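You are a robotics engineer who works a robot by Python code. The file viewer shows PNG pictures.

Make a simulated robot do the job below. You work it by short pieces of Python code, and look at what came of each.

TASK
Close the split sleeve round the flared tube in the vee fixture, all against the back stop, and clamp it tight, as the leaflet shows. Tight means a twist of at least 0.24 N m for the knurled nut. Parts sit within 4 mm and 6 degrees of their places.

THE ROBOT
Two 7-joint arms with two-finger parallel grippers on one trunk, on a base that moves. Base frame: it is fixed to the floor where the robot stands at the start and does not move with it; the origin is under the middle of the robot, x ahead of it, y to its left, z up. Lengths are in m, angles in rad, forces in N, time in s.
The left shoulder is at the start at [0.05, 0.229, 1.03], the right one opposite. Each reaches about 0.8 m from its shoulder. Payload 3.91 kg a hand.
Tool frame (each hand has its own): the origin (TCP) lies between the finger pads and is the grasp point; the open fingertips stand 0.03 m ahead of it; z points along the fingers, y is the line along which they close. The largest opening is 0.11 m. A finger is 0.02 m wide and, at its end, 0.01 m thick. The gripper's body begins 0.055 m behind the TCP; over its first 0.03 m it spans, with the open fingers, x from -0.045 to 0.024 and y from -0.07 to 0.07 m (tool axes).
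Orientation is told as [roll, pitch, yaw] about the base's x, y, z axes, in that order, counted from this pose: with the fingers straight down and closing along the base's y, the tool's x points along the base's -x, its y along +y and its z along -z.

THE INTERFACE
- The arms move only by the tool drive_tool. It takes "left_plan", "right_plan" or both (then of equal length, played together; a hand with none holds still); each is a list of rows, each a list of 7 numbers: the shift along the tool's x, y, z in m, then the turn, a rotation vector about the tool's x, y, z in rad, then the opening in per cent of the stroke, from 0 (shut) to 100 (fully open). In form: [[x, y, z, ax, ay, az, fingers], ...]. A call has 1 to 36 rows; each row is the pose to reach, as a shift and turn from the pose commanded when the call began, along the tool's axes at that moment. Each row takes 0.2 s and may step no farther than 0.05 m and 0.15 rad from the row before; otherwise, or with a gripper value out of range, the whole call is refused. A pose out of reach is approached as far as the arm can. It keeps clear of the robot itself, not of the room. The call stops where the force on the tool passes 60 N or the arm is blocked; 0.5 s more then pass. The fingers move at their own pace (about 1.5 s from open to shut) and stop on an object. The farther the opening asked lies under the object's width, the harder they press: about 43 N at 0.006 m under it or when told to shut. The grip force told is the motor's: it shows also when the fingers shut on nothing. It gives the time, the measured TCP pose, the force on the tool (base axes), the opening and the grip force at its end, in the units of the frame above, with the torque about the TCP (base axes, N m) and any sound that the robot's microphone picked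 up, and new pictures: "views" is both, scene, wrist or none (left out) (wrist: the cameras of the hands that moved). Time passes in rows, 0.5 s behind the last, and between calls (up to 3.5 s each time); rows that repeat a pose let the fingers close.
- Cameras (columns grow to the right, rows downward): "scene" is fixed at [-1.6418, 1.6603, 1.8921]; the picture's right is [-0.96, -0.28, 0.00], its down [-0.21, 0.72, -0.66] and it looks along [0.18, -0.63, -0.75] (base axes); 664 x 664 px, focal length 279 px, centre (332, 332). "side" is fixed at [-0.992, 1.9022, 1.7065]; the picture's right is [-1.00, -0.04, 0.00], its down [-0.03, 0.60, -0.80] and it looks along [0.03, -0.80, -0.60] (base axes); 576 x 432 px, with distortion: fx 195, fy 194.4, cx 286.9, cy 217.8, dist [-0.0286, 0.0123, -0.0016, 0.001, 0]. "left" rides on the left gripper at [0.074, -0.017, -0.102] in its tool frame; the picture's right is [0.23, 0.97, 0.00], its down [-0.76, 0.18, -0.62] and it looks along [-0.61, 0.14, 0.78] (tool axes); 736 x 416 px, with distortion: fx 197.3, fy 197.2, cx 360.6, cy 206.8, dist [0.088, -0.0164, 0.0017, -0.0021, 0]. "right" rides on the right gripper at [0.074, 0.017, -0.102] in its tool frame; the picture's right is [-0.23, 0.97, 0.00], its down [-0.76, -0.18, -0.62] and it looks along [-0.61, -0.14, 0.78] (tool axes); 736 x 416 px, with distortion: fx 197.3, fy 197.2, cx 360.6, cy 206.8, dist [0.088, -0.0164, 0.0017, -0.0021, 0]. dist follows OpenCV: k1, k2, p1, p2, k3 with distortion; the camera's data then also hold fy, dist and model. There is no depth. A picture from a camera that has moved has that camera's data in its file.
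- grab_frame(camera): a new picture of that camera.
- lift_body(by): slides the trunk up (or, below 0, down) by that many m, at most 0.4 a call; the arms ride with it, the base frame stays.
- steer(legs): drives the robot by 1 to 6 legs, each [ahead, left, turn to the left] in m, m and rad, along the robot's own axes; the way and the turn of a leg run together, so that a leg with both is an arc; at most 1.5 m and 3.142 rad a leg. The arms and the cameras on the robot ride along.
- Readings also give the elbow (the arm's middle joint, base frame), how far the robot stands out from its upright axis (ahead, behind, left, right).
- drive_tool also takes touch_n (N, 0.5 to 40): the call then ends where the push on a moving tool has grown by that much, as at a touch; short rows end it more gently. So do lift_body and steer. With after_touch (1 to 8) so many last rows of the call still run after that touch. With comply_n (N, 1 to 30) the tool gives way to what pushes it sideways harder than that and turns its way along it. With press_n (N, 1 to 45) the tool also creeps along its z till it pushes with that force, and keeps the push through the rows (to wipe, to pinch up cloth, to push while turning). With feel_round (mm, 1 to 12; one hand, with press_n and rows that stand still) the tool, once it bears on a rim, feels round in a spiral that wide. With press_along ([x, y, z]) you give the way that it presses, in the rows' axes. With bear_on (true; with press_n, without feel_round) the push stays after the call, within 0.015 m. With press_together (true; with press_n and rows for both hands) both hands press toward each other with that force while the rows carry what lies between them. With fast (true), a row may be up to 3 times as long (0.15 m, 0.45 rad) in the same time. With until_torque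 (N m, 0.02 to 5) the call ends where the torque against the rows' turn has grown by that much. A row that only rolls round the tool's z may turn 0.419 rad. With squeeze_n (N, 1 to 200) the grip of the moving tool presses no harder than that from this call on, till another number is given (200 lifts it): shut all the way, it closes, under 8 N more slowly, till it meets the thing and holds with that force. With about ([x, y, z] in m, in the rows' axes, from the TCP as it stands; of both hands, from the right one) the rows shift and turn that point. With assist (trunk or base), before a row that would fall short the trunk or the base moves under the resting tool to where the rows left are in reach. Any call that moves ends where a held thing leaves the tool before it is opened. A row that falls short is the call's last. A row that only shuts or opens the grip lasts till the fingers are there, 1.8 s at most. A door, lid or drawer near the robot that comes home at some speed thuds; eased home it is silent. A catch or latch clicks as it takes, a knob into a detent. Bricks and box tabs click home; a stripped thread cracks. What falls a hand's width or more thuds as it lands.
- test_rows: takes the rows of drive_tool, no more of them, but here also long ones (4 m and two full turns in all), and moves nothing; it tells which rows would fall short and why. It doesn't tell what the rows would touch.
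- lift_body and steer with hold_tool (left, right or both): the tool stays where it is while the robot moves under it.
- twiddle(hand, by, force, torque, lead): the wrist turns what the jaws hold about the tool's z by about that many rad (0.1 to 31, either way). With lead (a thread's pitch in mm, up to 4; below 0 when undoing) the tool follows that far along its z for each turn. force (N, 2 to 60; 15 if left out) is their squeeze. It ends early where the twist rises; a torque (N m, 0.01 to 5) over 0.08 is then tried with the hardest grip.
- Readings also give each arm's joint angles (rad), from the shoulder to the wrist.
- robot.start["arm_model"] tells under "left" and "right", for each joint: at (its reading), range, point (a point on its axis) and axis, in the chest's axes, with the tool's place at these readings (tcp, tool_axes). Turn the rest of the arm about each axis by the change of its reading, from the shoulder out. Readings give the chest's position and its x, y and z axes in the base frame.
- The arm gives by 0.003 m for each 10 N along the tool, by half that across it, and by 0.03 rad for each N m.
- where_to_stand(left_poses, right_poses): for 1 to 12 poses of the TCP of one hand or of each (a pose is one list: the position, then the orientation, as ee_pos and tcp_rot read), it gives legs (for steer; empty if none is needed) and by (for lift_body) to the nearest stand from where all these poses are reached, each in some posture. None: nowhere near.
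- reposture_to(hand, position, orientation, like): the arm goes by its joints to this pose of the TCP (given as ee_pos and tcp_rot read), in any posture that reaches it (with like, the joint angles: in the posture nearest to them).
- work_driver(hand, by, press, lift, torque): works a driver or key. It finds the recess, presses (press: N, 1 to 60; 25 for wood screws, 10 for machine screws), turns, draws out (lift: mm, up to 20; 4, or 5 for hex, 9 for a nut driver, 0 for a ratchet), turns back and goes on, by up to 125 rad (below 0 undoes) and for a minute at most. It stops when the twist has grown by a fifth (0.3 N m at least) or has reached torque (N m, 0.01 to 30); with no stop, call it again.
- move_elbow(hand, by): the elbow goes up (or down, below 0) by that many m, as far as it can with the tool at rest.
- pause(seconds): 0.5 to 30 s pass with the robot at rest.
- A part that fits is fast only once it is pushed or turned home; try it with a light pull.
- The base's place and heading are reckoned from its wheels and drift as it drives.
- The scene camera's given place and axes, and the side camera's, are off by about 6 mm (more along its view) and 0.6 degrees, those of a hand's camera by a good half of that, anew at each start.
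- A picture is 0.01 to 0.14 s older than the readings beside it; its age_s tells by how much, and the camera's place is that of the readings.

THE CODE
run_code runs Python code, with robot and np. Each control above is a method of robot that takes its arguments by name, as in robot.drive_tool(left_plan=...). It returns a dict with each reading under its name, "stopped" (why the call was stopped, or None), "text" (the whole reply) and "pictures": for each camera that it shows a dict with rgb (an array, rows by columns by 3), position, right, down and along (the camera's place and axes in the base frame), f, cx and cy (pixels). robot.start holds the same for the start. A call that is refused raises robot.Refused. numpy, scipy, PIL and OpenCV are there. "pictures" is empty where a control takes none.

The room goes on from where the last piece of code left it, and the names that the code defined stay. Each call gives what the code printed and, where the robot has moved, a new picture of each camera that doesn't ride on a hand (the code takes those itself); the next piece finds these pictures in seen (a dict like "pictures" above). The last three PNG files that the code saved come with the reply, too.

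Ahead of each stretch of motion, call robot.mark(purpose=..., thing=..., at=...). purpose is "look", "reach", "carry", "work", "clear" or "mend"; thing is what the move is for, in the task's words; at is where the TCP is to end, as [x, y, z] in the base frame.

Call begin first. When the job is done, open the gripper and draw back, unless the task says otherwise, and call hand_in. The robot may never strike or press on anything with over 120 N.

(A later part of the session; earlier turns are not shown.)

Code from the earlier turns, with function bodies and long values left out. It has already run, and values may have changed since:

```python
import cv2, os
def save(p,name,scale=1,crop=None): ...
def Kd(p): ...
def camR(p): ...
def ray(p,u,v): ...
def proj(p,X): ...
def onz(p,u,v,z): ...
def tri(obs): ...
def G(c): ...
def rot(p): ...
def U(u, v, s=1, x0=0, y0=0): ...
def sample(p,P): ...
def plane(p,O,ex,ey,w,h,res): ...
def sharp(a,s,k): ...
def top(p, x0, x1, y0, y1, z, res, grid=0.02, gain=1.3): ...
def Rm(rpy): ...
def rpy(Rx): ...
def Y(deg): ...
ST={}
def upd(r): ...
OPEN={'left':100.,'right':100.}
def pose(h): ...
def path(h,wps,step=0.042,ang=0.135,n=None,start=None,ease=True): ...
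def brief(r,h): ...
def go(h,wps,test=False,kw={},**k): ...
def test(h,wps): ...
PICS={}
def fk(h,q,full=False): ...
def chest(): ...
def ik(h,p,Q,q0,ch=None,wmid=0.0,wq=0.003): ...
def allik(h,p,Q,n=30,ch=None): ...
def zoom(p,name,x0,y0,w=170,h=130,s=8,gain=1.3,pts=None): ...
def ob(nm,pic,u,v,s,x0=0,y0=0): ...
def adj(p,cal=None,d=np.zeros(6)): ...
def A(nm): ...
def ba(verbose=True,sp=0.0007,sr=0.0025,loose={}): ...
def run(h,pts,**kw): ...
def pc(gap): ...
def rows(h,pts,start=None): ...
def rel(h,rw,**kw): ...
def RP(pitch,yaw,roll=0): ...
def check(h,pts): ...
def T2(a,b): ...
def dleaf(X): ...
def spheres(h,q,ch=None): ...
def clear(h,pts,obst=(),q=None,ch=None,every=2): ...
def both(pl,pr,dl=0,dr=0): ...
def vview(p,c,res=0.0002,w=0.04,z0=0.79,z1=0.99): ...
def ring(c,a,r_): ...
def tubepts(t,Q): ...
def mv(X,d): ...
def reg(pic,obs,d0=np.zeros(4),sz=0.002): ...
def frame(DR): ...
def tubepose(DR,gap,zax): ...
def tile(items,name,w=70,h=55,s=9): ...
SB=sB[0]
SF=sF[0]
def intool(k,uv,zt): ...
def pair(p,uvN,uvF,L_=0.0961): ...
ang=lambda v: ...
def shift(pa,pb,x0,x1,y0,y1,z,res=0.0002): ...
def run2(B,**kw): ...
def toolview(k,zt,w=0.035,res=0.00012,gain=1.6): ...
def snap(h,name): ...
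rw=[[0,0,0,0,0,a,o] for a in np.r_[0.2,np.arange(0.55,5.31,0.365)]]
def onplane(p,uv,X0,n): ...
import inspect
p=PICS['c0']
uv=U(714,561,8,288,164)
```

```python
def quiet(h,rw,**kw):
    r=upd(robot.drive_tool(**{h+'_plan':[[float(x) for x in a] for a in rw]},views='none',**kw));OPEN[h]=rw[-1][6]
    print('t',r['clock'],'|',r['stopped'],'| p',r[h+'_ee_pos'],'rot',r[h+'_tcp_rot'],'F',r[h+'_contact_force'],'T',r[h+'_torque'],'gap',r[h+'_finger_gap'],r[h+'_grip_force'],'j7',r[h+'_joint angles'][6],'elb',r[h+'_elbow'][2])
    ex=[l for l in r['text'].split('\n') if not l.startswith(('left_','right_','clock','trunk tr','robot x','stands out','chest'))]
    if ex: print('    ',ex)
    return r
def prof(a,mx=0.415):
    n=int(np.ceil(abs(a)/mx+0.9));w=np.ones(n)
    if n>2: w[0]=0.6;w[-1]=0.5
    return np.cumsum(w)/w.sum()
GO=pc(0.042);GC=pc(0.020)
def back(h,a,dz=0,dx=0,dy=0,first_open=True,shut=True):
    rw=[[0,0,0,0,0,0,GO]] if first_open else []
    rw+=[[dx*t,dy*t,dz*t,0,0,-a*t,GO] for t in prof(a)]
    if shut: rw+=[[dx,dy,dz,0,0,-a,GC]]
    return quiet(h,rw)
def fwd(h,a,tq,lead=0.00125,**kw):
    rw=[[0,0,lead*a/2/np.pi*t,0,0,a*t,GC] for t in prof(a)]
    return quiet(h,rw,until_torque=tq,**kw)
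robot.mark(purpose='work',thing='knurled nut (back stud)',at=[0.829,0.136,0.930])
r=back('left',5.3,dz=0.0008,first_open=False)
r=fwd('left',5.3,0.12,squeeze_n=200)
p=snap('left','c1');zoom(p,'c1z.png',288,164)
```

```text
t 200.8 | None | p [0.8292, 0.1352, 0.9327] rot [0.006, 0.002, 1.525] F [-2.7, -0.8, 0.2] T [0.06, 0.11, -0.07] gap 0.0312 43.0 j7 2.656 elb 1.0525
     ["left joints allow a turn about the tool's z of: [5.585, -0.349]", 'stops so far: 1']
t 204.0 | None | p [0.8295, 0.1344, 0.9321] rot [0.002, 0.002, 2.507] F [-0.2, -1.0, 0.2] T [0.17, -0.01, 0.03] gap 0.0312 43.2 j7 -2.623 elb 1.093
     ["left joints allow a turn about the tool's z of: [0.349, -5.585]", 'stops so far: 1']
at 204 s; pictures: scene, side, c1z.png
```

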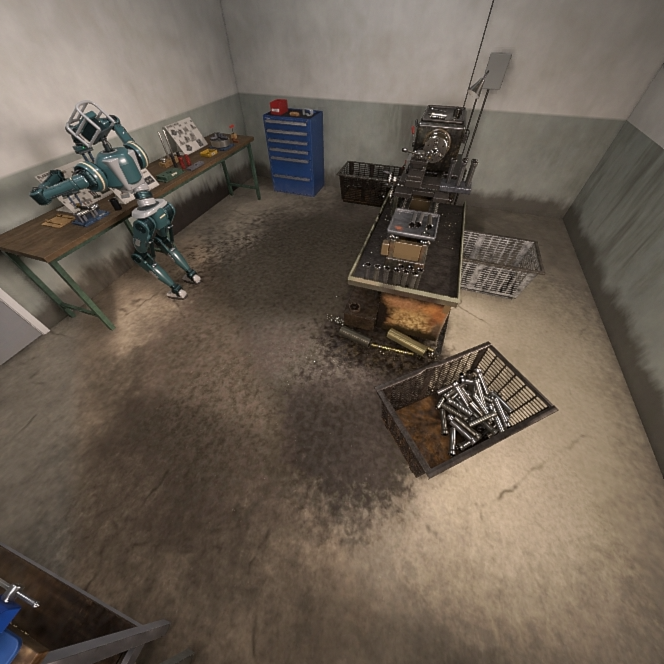

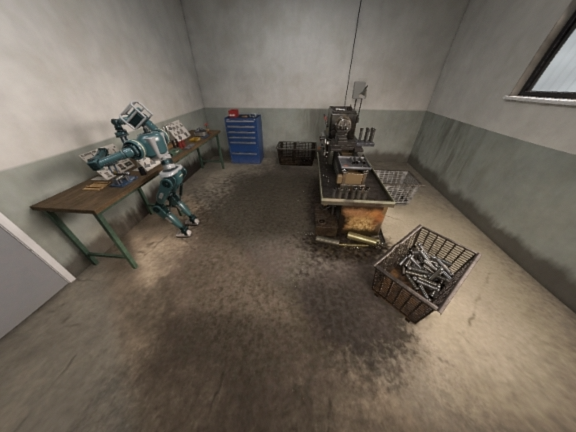

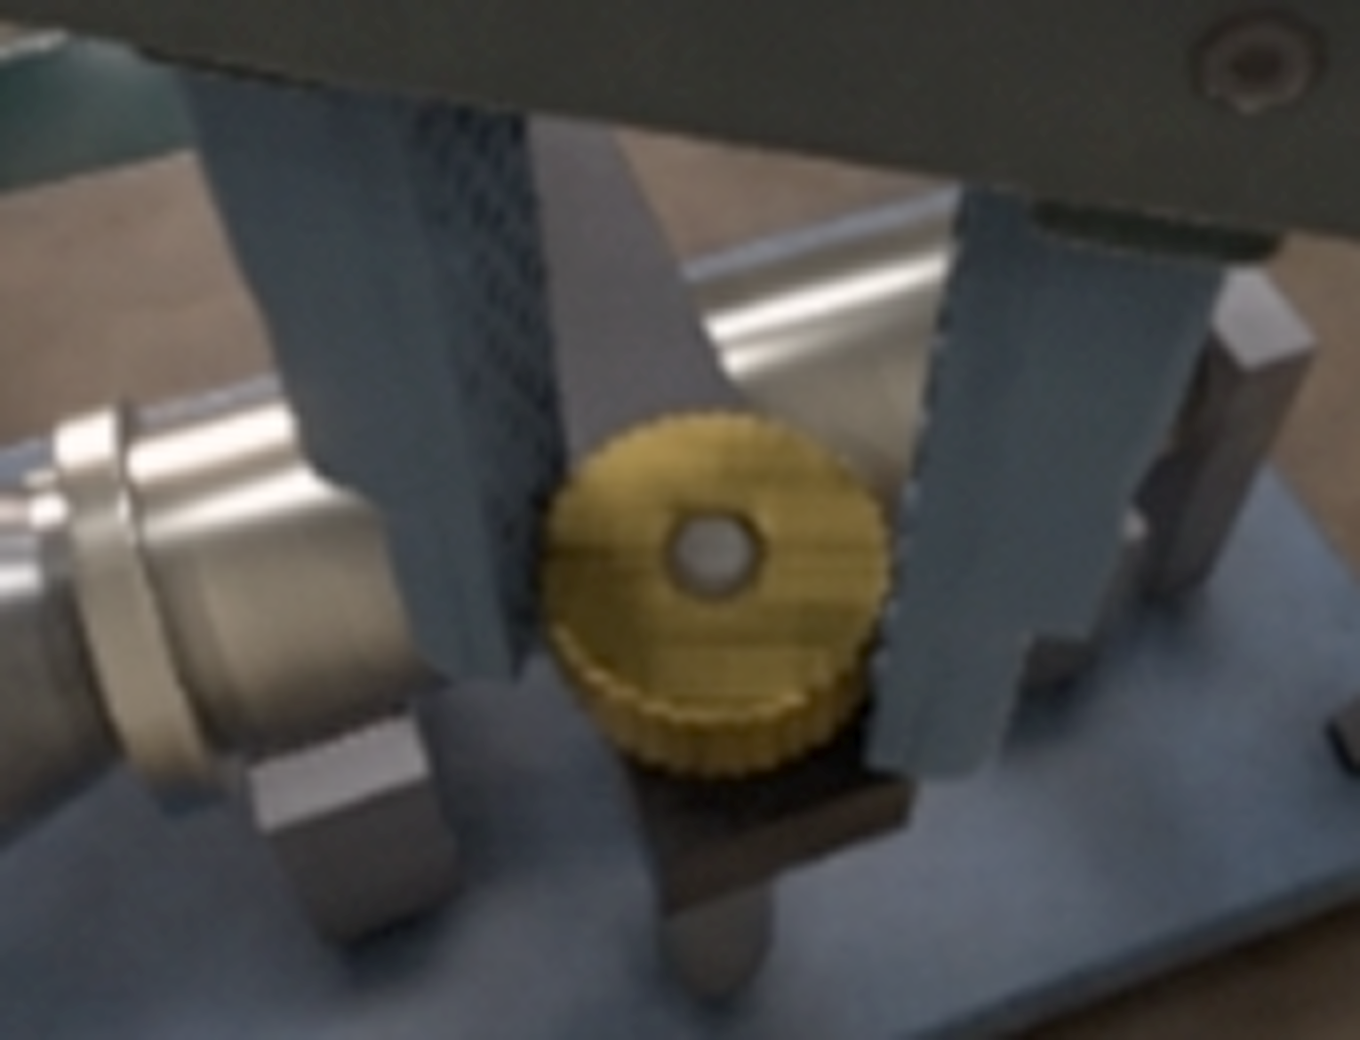

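```python
for i in range(3):
    r=back('left',5.3,dz=-0.0008)
    if r['stopped']: break
    r=fwd('left',5.3,0.12)
    p=snap('left',f'c2_{i}')
    if r['stopped']: break
zoom(p,'c2z.png',288,164)
```

```text
t 208.1 | None | p [0.8297, 0.1347, 0.9326] rot [0.005, 0.003, 1.529] F [-2.3, -0.4, 0.8] T [0.04, 0.1, 0.01] gap 0.0312 42.3 j7 2.655 elb 1.0534
     ["left joints allow a turn about the tool's z of: [5.585, -0.349]", 'stops so far: 1']
t 210.0 | stopped in row 8 (left hand): the torque grew by the amount asked; the commanded pose is now the measured one | p [0.83, 0.1347, 0.9323] rot [-0.003, 0.007, -0.702] F [0.0, -0.4, -0.6] T [-0.05, 0.01, -0.24] gap 0.0306 43.5 j7 0.442 elb 1.0723
     ["left joints allow a turn about the tool's z of: [3.316, -2.618]", 'stops so far: 1', 'stopped in row 8 (left hand): the torque grew by the amount asked; the commanded pose is now the measured one']
at 210 s; pictures: scene, side, c2z.png
```

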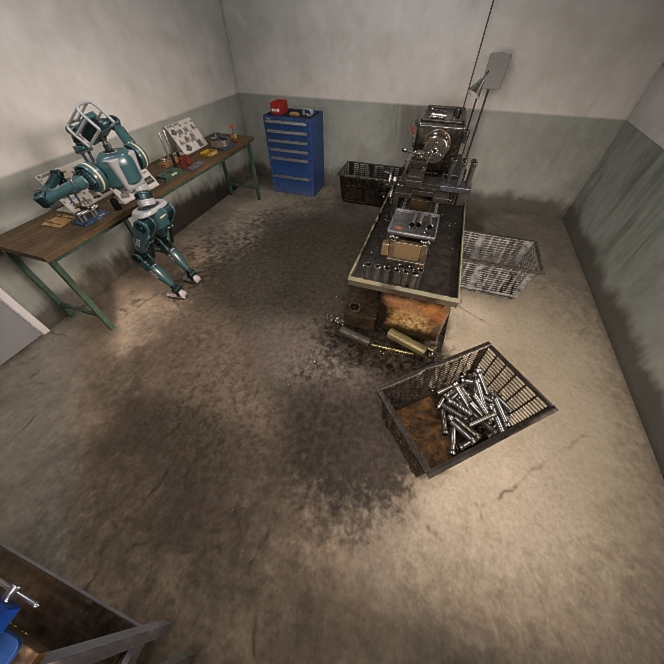

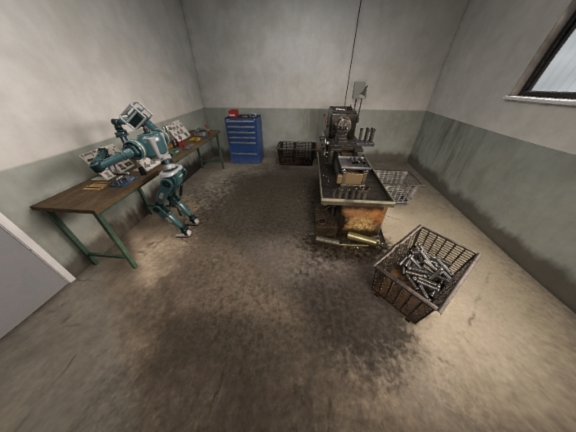

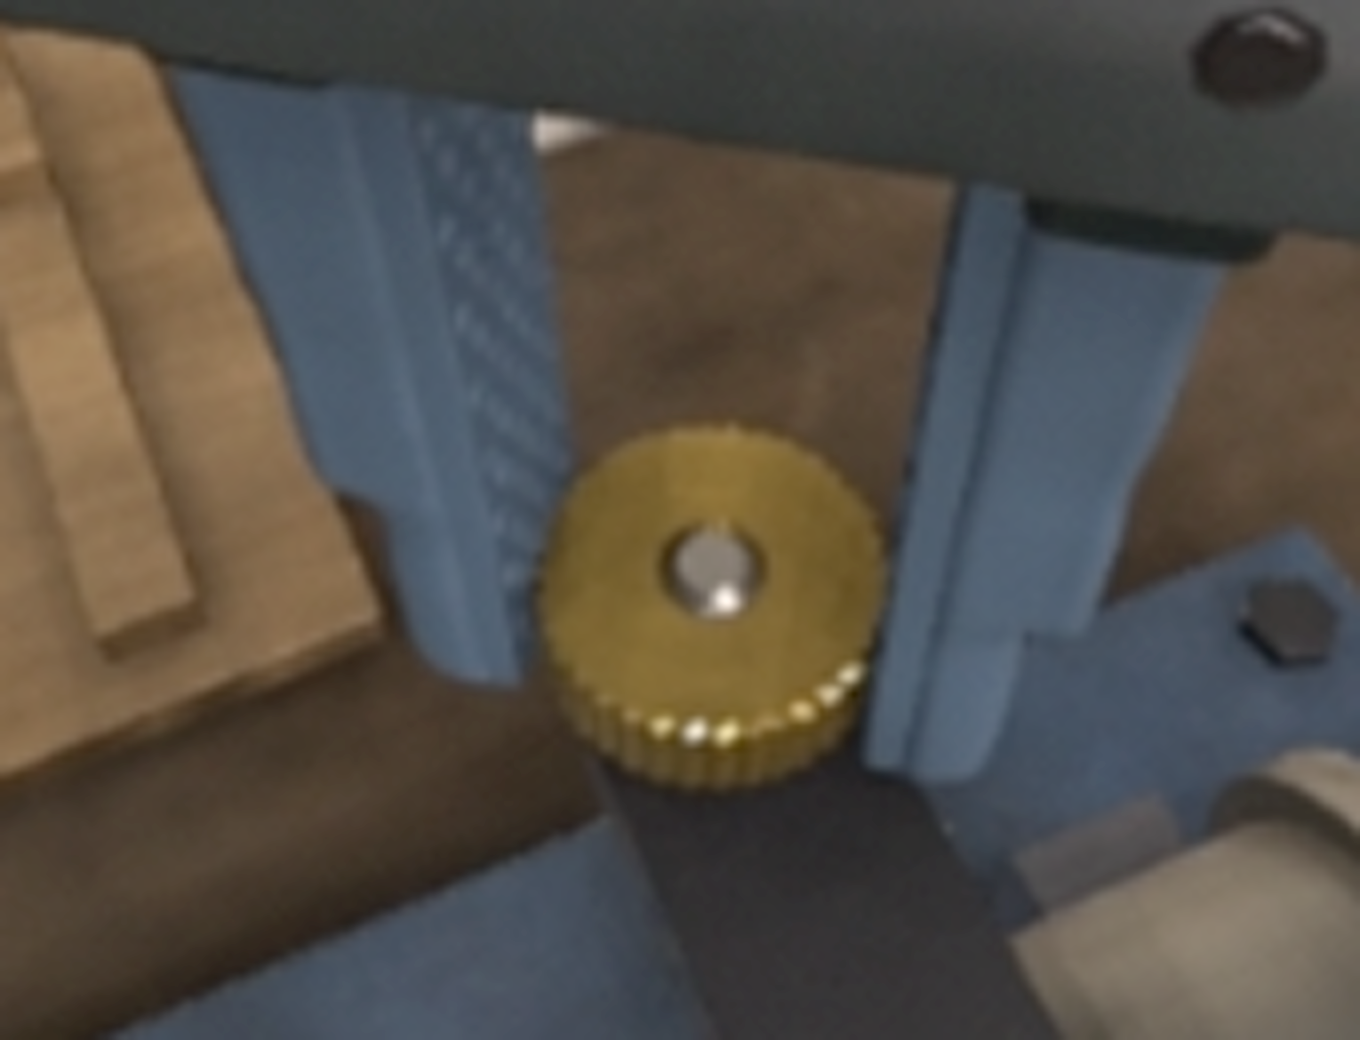

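```python
p=snap('left','c3');save(cv2.resize(rot(p),None,fx=2,fy=2,interpolation=cv2.INTER_CUBIC),'c3.png')
q=snap('right','c3r');save(cv2.resize(rot(q),None,fx=2,fy=2,interpolation=cv2.INTER_CUBIC),'c3r.png')
uv=proj(q,np.array([SB]));print(735-uv[0][0],415-uv[0][1])
print(ST['left_torque'],ST['left_contact_force'])
```

```text
158.1018877878605 368.5340604768028
[-0.05, 0.01, -0.24] [0.0, -0.4, -0.6]
at 210 s; pictures: c3.png, c3r.png
```

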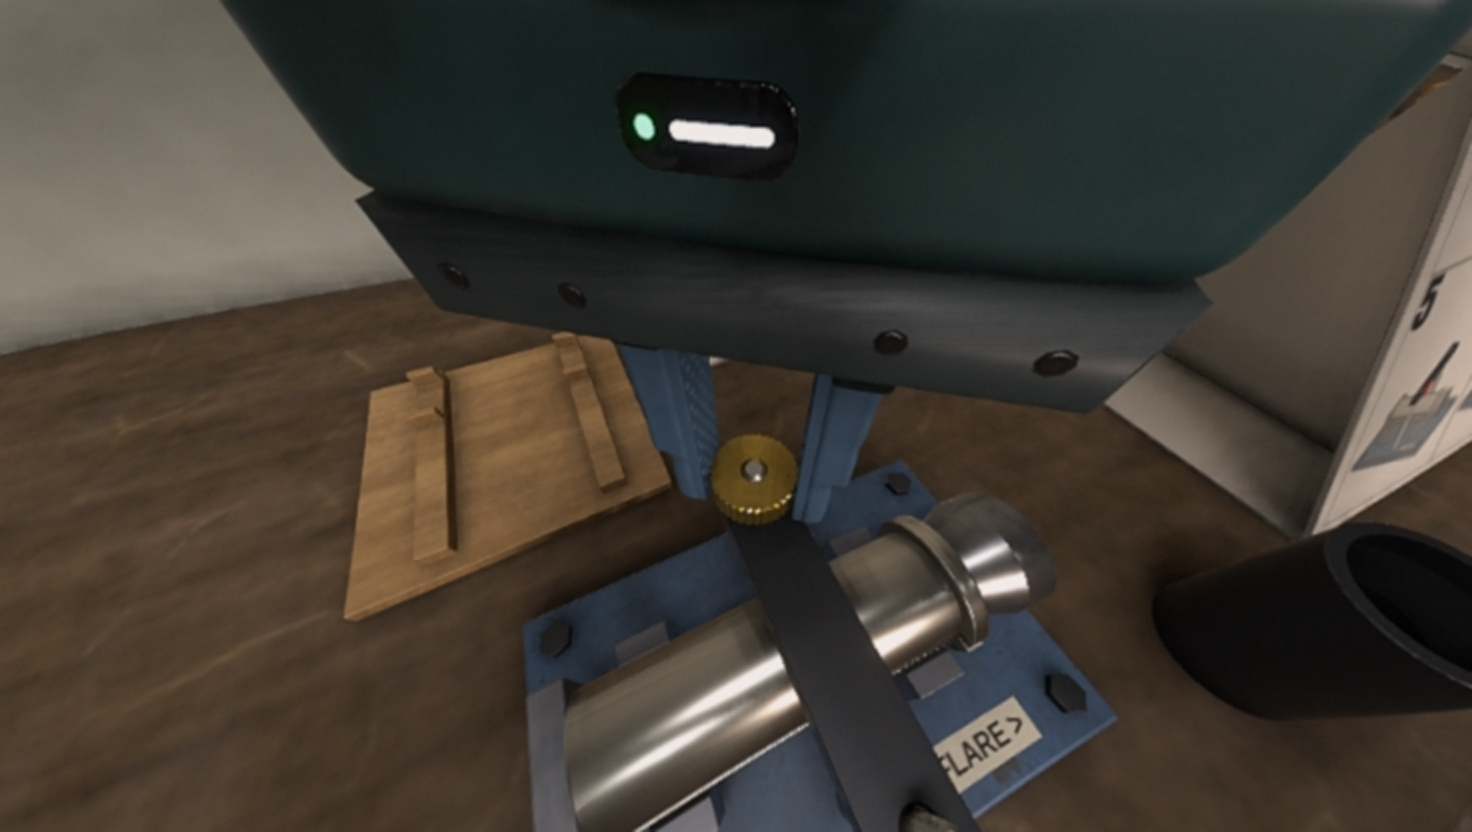

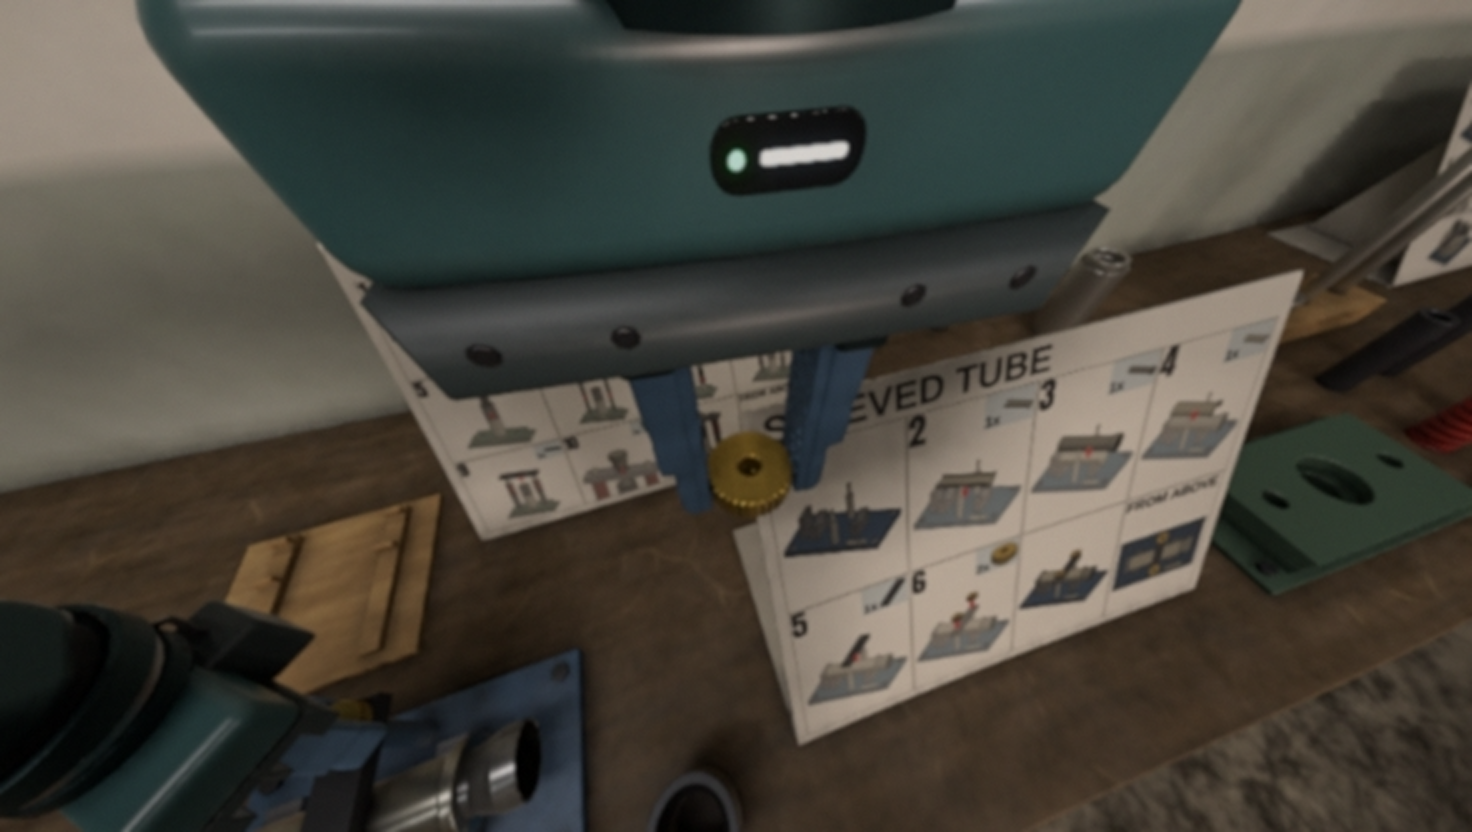

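```python
def ringz(c,z,r_=0.016,n=40):
    t=np.linspace(0,2*np.pi,n,endpoint=False);return np.c_[c[0]+r_*np.cos(t),c[1]+r_*np.sin(t),np.full(n,z)]
for k,uvt in (('c1',(714,552)),('c3',(714,566))):
    print(k,PICS[k]['tcp'][0],A(k)['position'])
X,e=tri([(A('c1'),*U(714,550,8,288,164)),(A('c3'),*U(713,565,8,288,164))]);print('stud tip',X,e)
zoom(A('c3'),'a.png',335,200,80,75,14,1.6,pts=np.r_[ringz(X,X[2]-0.0018),ringz(X,0.897)])
zoom(A('c1'),'b.png',335,200,80,90,12,1.8,pts=np.r_[ringz(X,X[2]-0.0012),ringz(X,0.897)])
print([k for k in PICS][-30:])
```

```text
c1 [0.8289 0.1353 0.9316] [0.8953 0.1054 1.0351]
c3 [0.8296 0.1355 0.9317] [0.7659 0.1698 1.0355]
stud tip [0.8286 0.1358 0.9153] [0.0009, 0.0009]
['L32', 'R33', 'L33', 'R34', 'L34', 'R35', 'L35', 'L36', 'R36', 'L37', 'R37', 'L38', 'R38', 'L39', 'R39', 'L40', 'R40', 'L41', 'R41', 'L42', 'R42', 'L43', 'R43', 'L44', 'R44', 'c0', 'c1', 'c2_0', 'c3', 'c3r']
at 210 s; pictures: a.png, b.png
```

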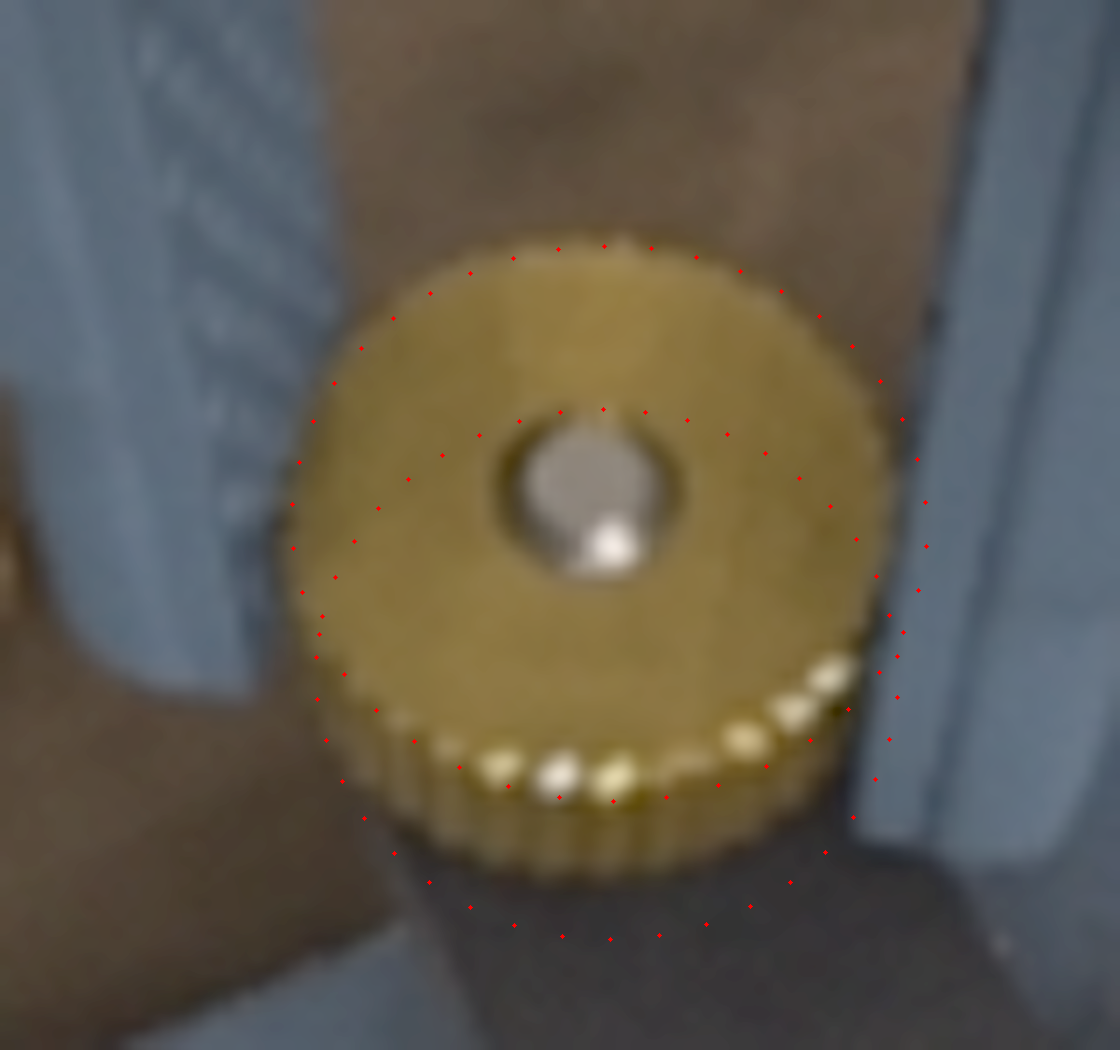

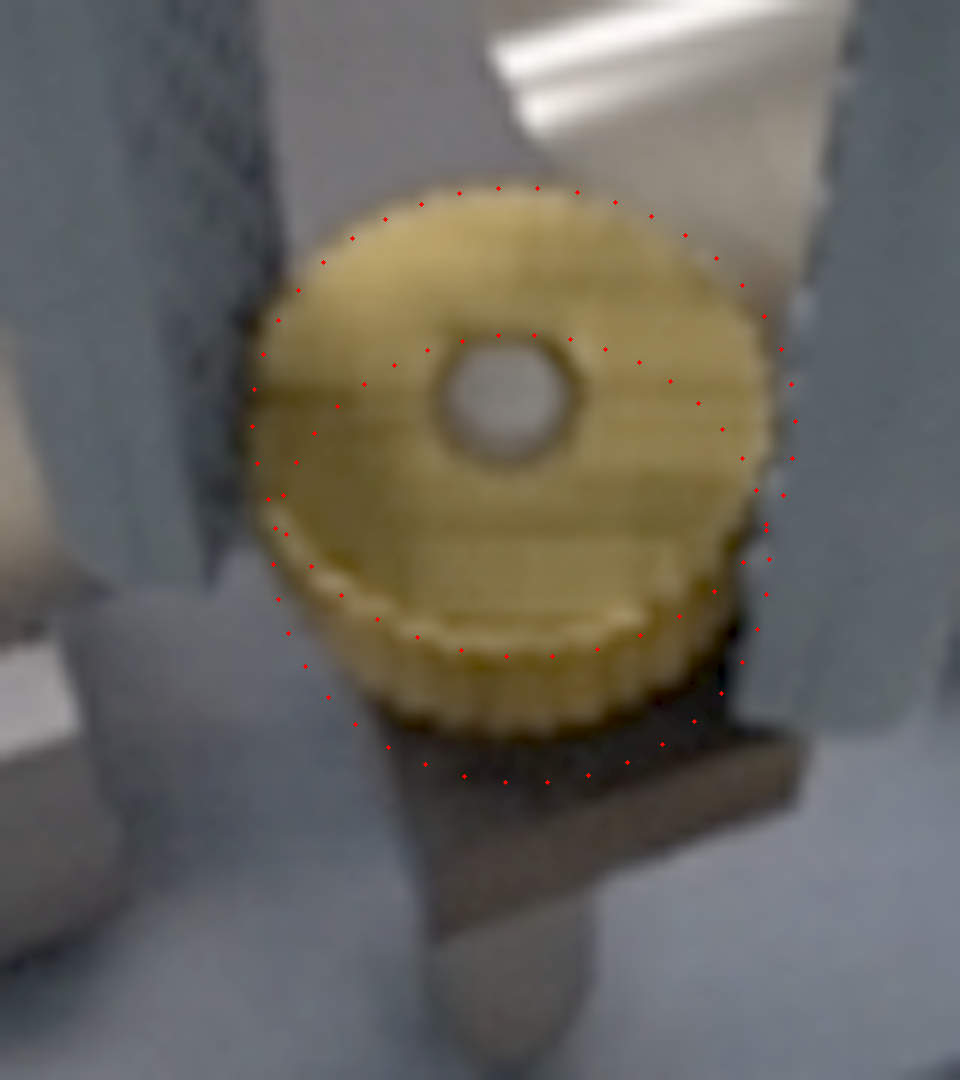

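```python
ims=[]
for z in (0.897,0.902):
    row=[]
    for k in ('c0','c1','c3'):
        a=top(A(k),0.72,0.86,0.11,0.165,z,0.0002,0.01,2.0);row.append(a)
    ims.append(np.hstack(row))
save(np.hstack(ims),'a.png')
```

```text
at 210 s; pictures: a.png
```

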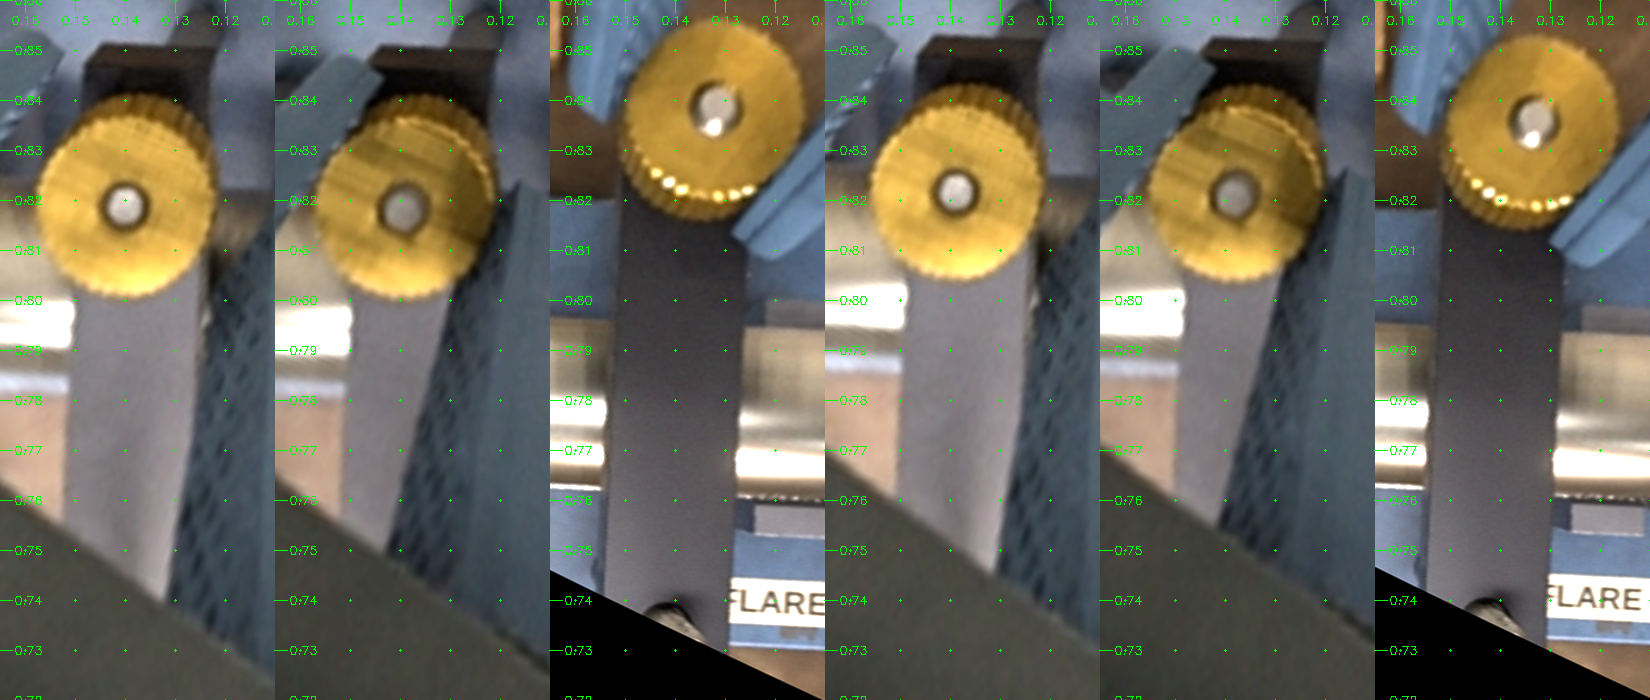

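```python
for k in PICS:
    if k[0] in 'LR' and k[1:].isdigit() and int(k[1:])>=30:
        print(k,PICS[k]['tcp'][0].round(4),np.round(PICS[k]['position'],3),np.round(PICS[k]['along'],2))
```

```text
L30 [0.7801 0.1618 0.8912] [0.768 0.237 0.993] [ 0.12 -0.61 -0.78]
L31 [0.7838 0.1657 0.8915] [0.77  0.242 0.994] [ 0.11 -0.61 -0.78]
L32 [0.7889 0.2693 0.9745] [0.777 0.388 1.022] [ 0.1  -0.94 -0.34]
R33 [0.7916 0.0775 0.9767] [0.718 0.098 1.079] [ 0.6  -0.16 -0.78]
L33 [0.7889 0.2693 0.9745] [0.777 0.388 1.022] [ 0.1  -0.94 -0.34]
R34 [0.7992 0.1372 0.948 ] [0.726 0.158 1.05 ] [ 0.6  -0.17 -0.78]
L34 [0.7889 0.2694 0.9744] [0.777 0.388 1.022] [ 0.1  -0.94 -0.34]
R35 [0.798  0.1375 0.9146] [0.726 0.158 1.015] [ 0.6  -0.17 -0.78]
L35 [0.7888 0.2693 0.9744] [0.777 0.388 1.022] [ 0.1  -0.94 -0.34]
L36 [0.9418 0.0666 0.8899] [0.867 0.07  0.992] [ 0.63 -0.02 -0.78]
R36 [ 0.8631 -0.7404  0.8872] [ 0.878 -0.668  0.987] [-0.13 -0.61 -0.78]
L37 [0.9461 0.0667 0.8348] [0.87  0.07  0.936] [ 0.62 -0.02 -0.78]
R37 [ 0.8623 -0.7411  0.8328] [ 0.878 -0.667  0.935] [-0.14 -0.61 -0.78]
L38 [0.9458 0.0666 0.8348] [0.87  0.07  0.936] [ 0.62 -0.02 -0.78]
R38 [ 0.8646 -0.7403  0.8334] [ 0.881 -0.667  0.935] [-0.14 -0.61 -0.78]
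L39 [0.9457 0.0678 0.8339] [0.87  0.07  0.936] [ 0.62 -0.02 -0.78]
R39 [ 0.8647 -0.7416  0.8333] [ 0.881 -0.667  0.935] [-0.14 -0.61 -0.78]
L40 [0.8281 0.1364 0.9753] [0.843 0.061 1.077] [-0.12  0.61 -0.78]
R40 [ 0.7969 -0.1291  1.1357] [ 0.725 -0.102  1.237] [ 0.58 -0.22 -0.78]
L41 [0.8301 0.1356 0.9492] [0.845 0.06  1.051] [-0.12  0.61 -0.78]
R41 [ 0.7984 -0.1308  1.1362] [ 0.727 -0.104  1.238] [ 0.58 -0.22 -0.78]
L42 [0.829  0.1368 0.946 ] [0.844 0.062 1.048] [-0.12  0.61 -0.78]
R42 [ 0.7985 -0.1307  1.1362] [ 0.727 -0.104  1.238] [ 0.58 -0.22 -0.78]
L43 [0.8275 0.1364 0.9347] [0.898 0.108 1.037] [-0.58  0.23 -0.78]
R43 [ 0.7981 -0.1308  1.1364] [ 0.726 -0.104  1.238] [ 0.58 -0.22 -0.78]
L44 [0.8287 0.1366 0.9312] [0.899 0.107 1.033] [-0.58  0.24 -0.78]
R44 [ 0.7985 -0.1308  1.1362] [ 0.727 -0.104  1.238] [ 0.58 -0.22 -0.78]
at 210 s; pictures: none, as the robot has not moved
```

```python
def sideview(k,yoff,x0=0.70,x1=0.86,z0=0.86,z1=0.93,res=0.00013,gain=1.6):
    d=(SB-SF);d[2]=0;d/=np.linalg.norm(d);n=np.array([-d[1],d[0],0])
    o=SF+d*(x0-SF[0])+n*yoff;o[2]=z1
    a=plane(A(k),o,d,[0,0,-1],x1-x0,z1-z0,res);a=np.clip(255*(a/255.)**(1/gain),0,255).astype(np.uint8).copy()
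    for z in np.arange(z0,z1+1e-6,0.005):
        v=int(round((z1-z)/res));cv2.putText(a,'%.3f'%z,(2,v+4),0,0.4,(0,255,0),1)
        for x in np.arange(x0+0.01,x1,0.01): cv2.circle(a,(int(round((x-x0)/res)),v),1,(0,255,0),-1)
    return a
save(np.vstack([sideview('L35',0.012),sideview('L40',-0.012)]),'a.png')
save(np.vstack([sideview('L42',-0.012),sideview('L41',-0.012)]),'b.png')
```

```text
at 210 s; pictures: a.png, b.png
```

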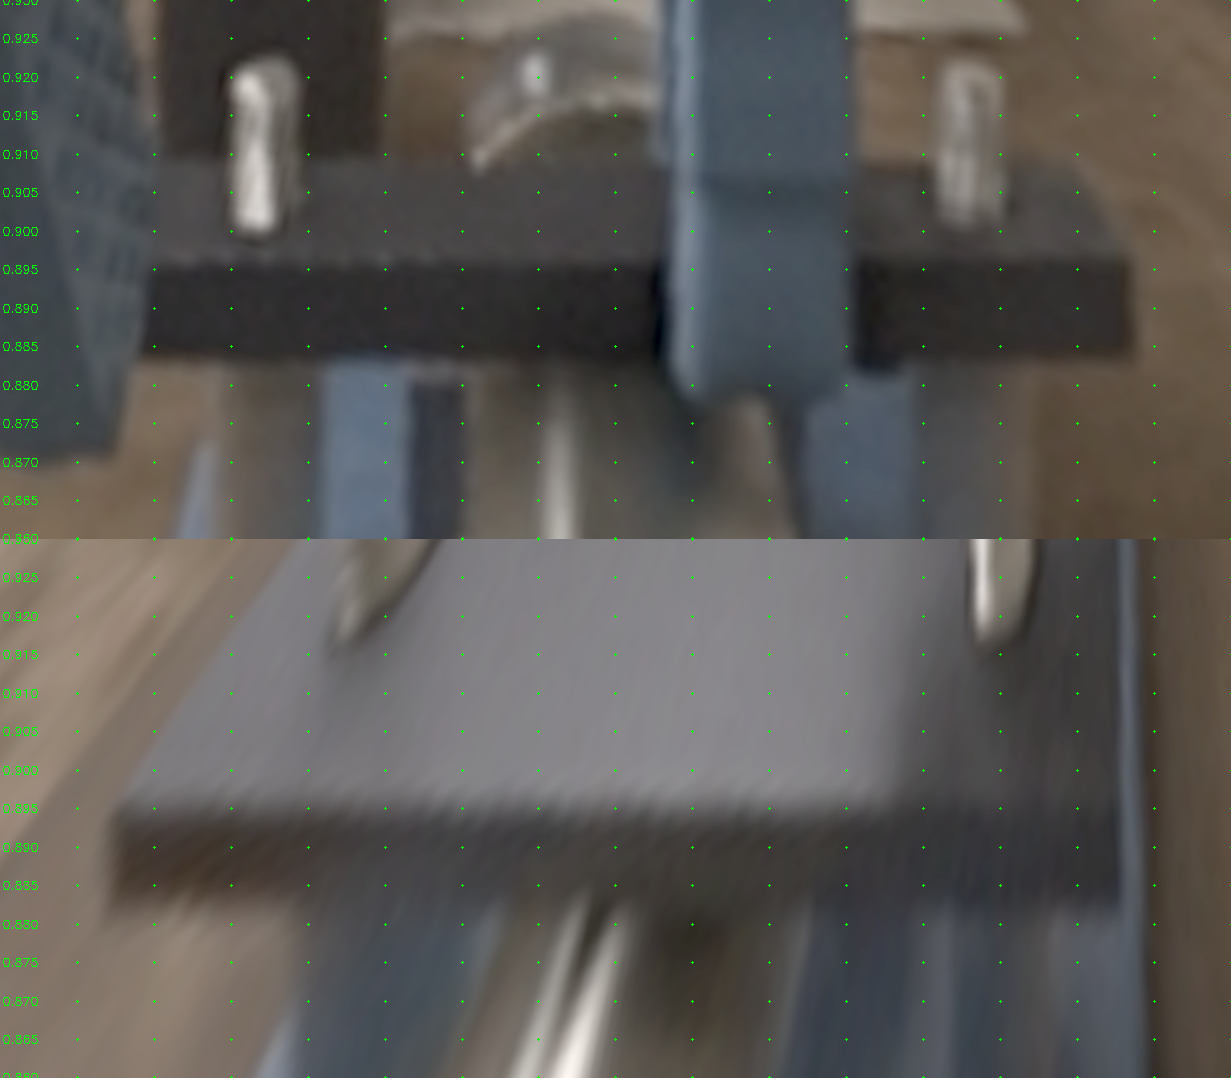

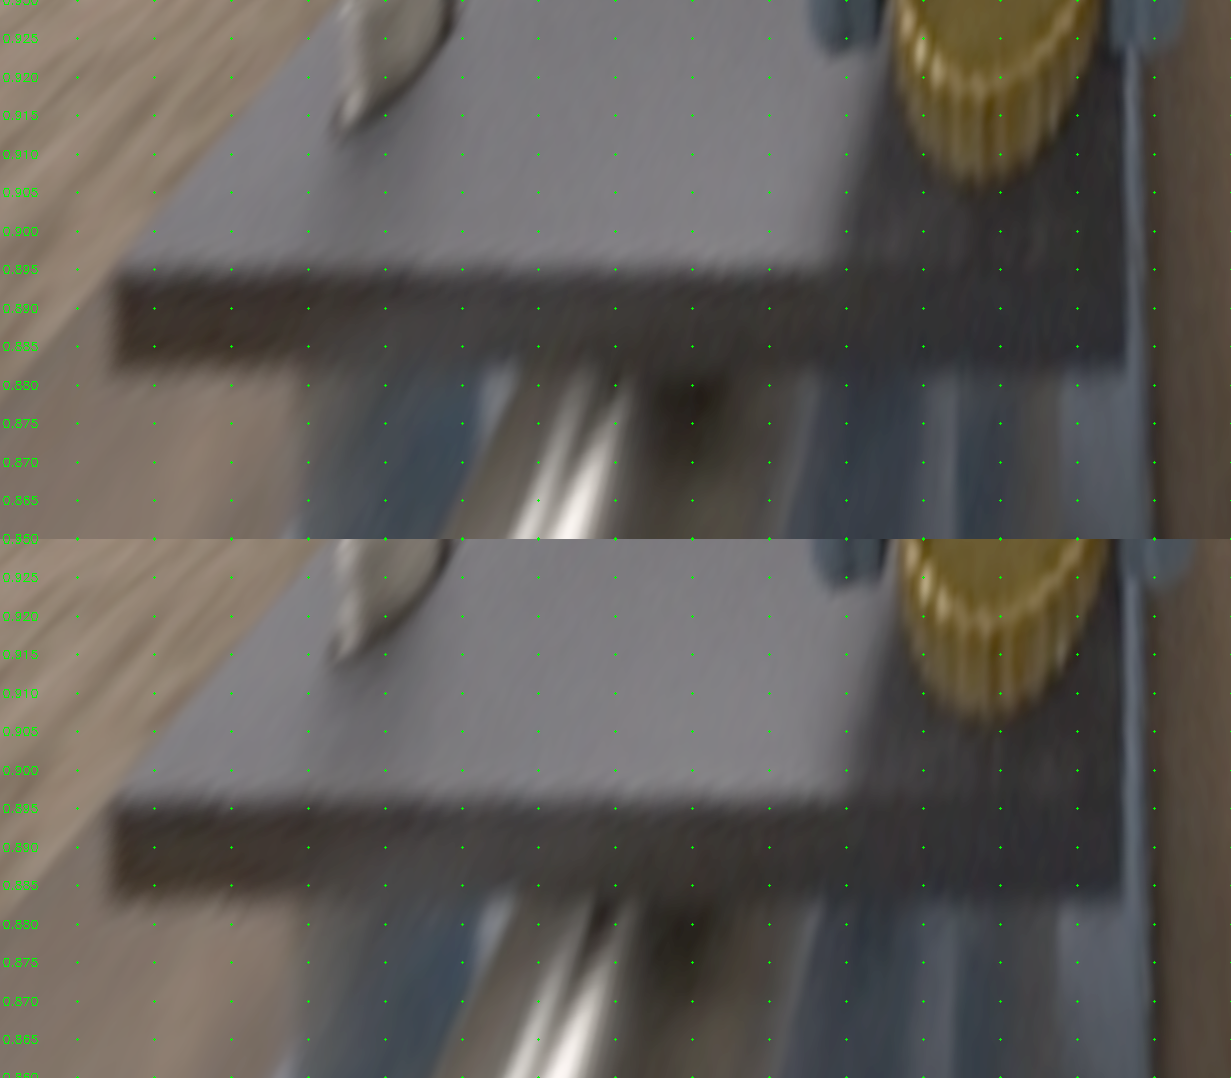

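```python
def crop(k,x0=335,y0=200,w=80,h=80,s=6,g=1.6):
    a=cv2.resize(rot(PICS[k])[y0:y0+h,x0:x0+w],None,fx=s,fy=s,interpolation=cv2.INTER_CUBIC)
    a=np.clip(255*(a/255.)**(1/g),0,255).astype(np.uint8).copy();cv2.putText(a,k,(5,20),0,0.7,(0,255,0),2)
    for v in range(0,h*s,60): cv2.line(a,(0,v),(10,v),(0,255,0),1)
    return a
save(np.vstack([np.hstack([crop(k) for k in ('L37','L39','L40')]),np.hstack([crop(k) for k in ('L42','L43','c3')])]),'a.png')
print([k for k in PICS])
r=robot.grab_frame(camera='left');print(r['text'][:600])
```

```text
['L2', 'R2', 'L3', 'L4', 'L5', 'L6', 'L7', 'L8', 'L9', 'L10', 'L11', 'R11', 'L12', 'R12', 'R13', 'R14', 'R15', 'L15', 'R16', 'R17', 'L18', 'R18', 'L19', 'R19', 'L20', 'R20', 'L21', 'R21', 'L22', 'R22', 'L23', 'L24', 'L25', 'L26', 'L27', 'L28', 'L29', 'L30', 'L31', 'L32', 'R33', 'L33', 'R34', 'L34', 'R35', 'L35', 'L36', 'R36', 'L37', 'R37', 'L38', 'R38', 'L39', 'R39', 'L40', 'R40', 'L41', 'R41', 'L42', 'R42', 'L43', 'R43', 'L44', 'R44', 'c0', 'c1', 'c2_0', 'c3', 'c3r']
taken
at 210 s; pictures: a.png
```

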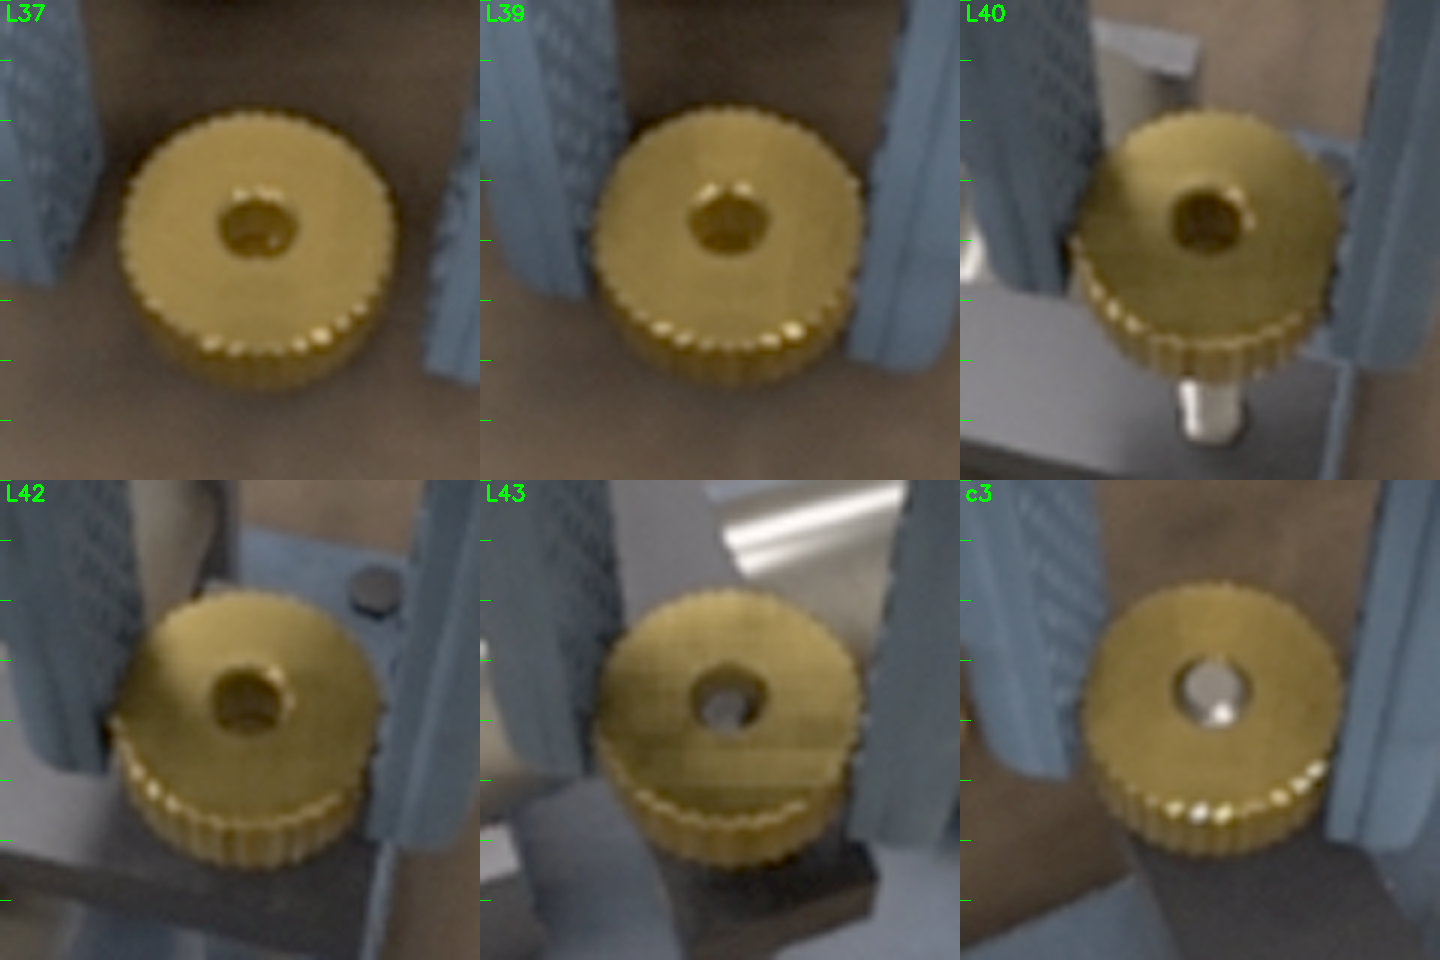

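```python
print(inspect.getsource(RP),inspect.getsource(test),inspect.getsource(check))
p0,Q0=pose('left')
V1=np.array([0.815,0.185,0.950]);RV=RP(-55,-92.5)
print(RV.round(2), V1+RV@np.array([0.074,-0.017,-0.102]))
wps=[(p0+[0,0.002,0.022],Q0,0.06),(np.array([0.823,0.160,0.960]),RP(-25,-70),0.08),(V1,RV,0.09)]
pts=path('left',wps);print(len(pts))
print(robot.test_rows(left_plan=rows('left',pts))['text'])
for P_,Q_,o_ in pts:
    g=o_/100*0.11/2+0.005
    tips=[P_+Q_@np.array([sx*0.01,sy*g,0.03]) for sx in(-1,1) for sy in(-1,1)]
    print(P_.round(3),'lowest tip',round(min(t[2] for t in tips),3),'cam',(P_+Q_@np.array([0.074,-0.017,-0.102])).round(3))
pts2=path('left',[(np.array([0.785,0.29,0.96]),RV,0.09)],start=(V1,RV))
print(robot.test_rows(left_plan=rows('left',pts+pts2))['text'])
```

```text
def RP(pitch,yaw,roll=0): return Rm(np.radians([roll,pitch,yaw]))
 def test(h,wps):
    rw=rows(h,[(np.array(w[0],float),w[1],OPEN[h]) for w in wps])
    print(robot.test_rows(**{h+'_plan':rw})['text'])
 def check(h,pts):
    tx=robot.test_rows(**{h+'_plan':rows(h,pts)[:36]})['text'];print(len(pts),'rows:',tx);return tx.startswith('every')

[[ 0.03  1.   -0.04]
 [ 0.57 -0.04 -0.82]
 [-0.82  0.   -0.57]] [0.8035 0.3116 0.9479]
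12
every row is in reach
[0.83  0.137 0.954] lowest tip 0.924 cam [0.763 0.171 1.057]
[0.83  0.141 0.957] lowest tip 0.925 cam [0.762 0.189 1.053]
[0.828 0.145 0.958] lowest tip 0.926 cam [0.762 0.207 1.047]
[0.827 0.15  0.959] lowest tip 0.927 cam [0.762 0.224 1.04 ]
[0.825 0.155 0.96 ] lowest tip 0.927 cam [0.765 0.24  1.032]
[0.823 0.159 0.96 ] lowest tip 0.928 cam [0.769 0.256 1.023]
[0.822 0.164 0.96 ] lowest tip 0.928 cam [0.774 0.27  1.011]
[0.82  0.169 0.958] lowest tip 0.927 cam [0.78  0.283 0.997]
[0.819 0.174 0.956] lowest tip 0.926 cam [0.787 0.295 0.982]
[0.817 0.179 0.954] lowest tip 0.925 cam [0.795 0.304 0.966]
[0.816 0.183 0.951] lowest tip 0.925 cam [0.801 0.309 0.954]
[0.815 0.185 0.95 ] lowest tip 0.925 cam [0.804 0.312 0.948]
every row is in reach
at 210 s; pictures: scene, side
```

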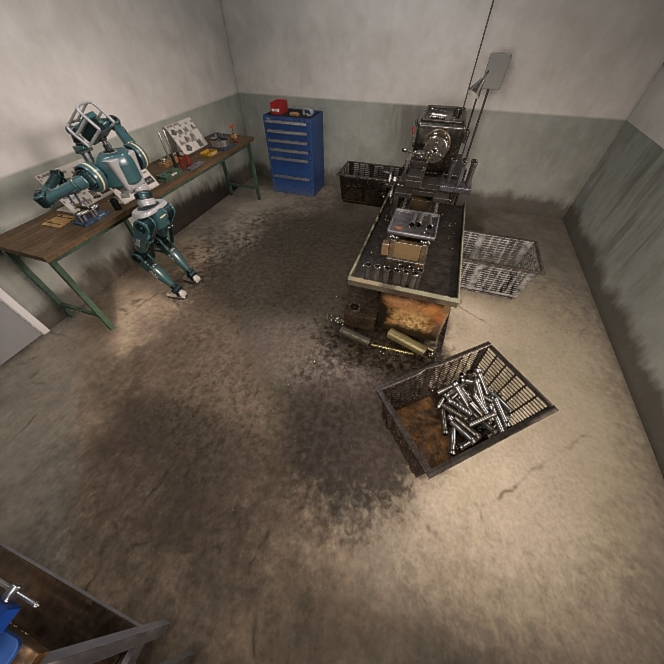

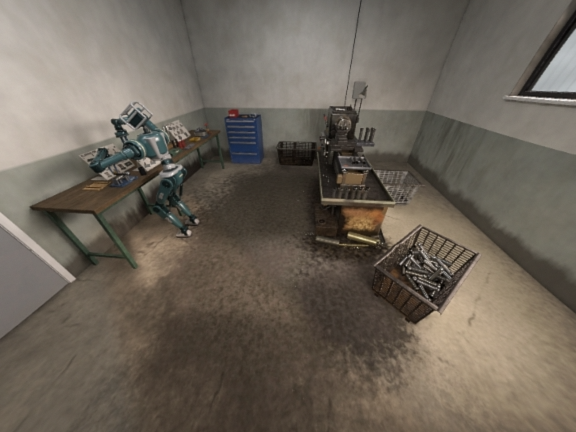

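```python
robot.mark(purpose='clear',thing='knurled nut (back stud)',at=[float(x) for x in V1])
OPEN['left']=pc(0.044)
wps=[(p0+[0,0.001,0.022],Q0,0.06),(np.array([0.823,0.160,0.960]),RP(-25,-70),0.08),(V1,RV,0.09)]
pts=path('left',wps)
rw=[[0,0,0,0,0,0,pc(0.044)],[0,0,-0.009,0,0,0,pc(0.05)]]+rows('left',pts)
r=quiet('left',rw)
p=snap('left','c4');save(cv2.resize(rot(p),None,fx=2,fy=2,interpolation=cv2.INTER_CUBIC),'c4.png')
save(sideview('c4',0.0,gain=2.0),'a.png')
```

```text
t 213.8 | None | p [0.8144, 0.1856, 0.9489] rot [0.002, -0.96, -1.614] F [0.0, -0.6, 0.3] T [0.02, 0.03, -0.02] gap 0.0903 0.0 j7 -1.368 elb 1.0853
     ["left joints allow a turn about the tool's z of: [1.745, -4.363]", 'stops so far: 1']
at 214 s; pictures: scene, side, c4.png, a.png
```

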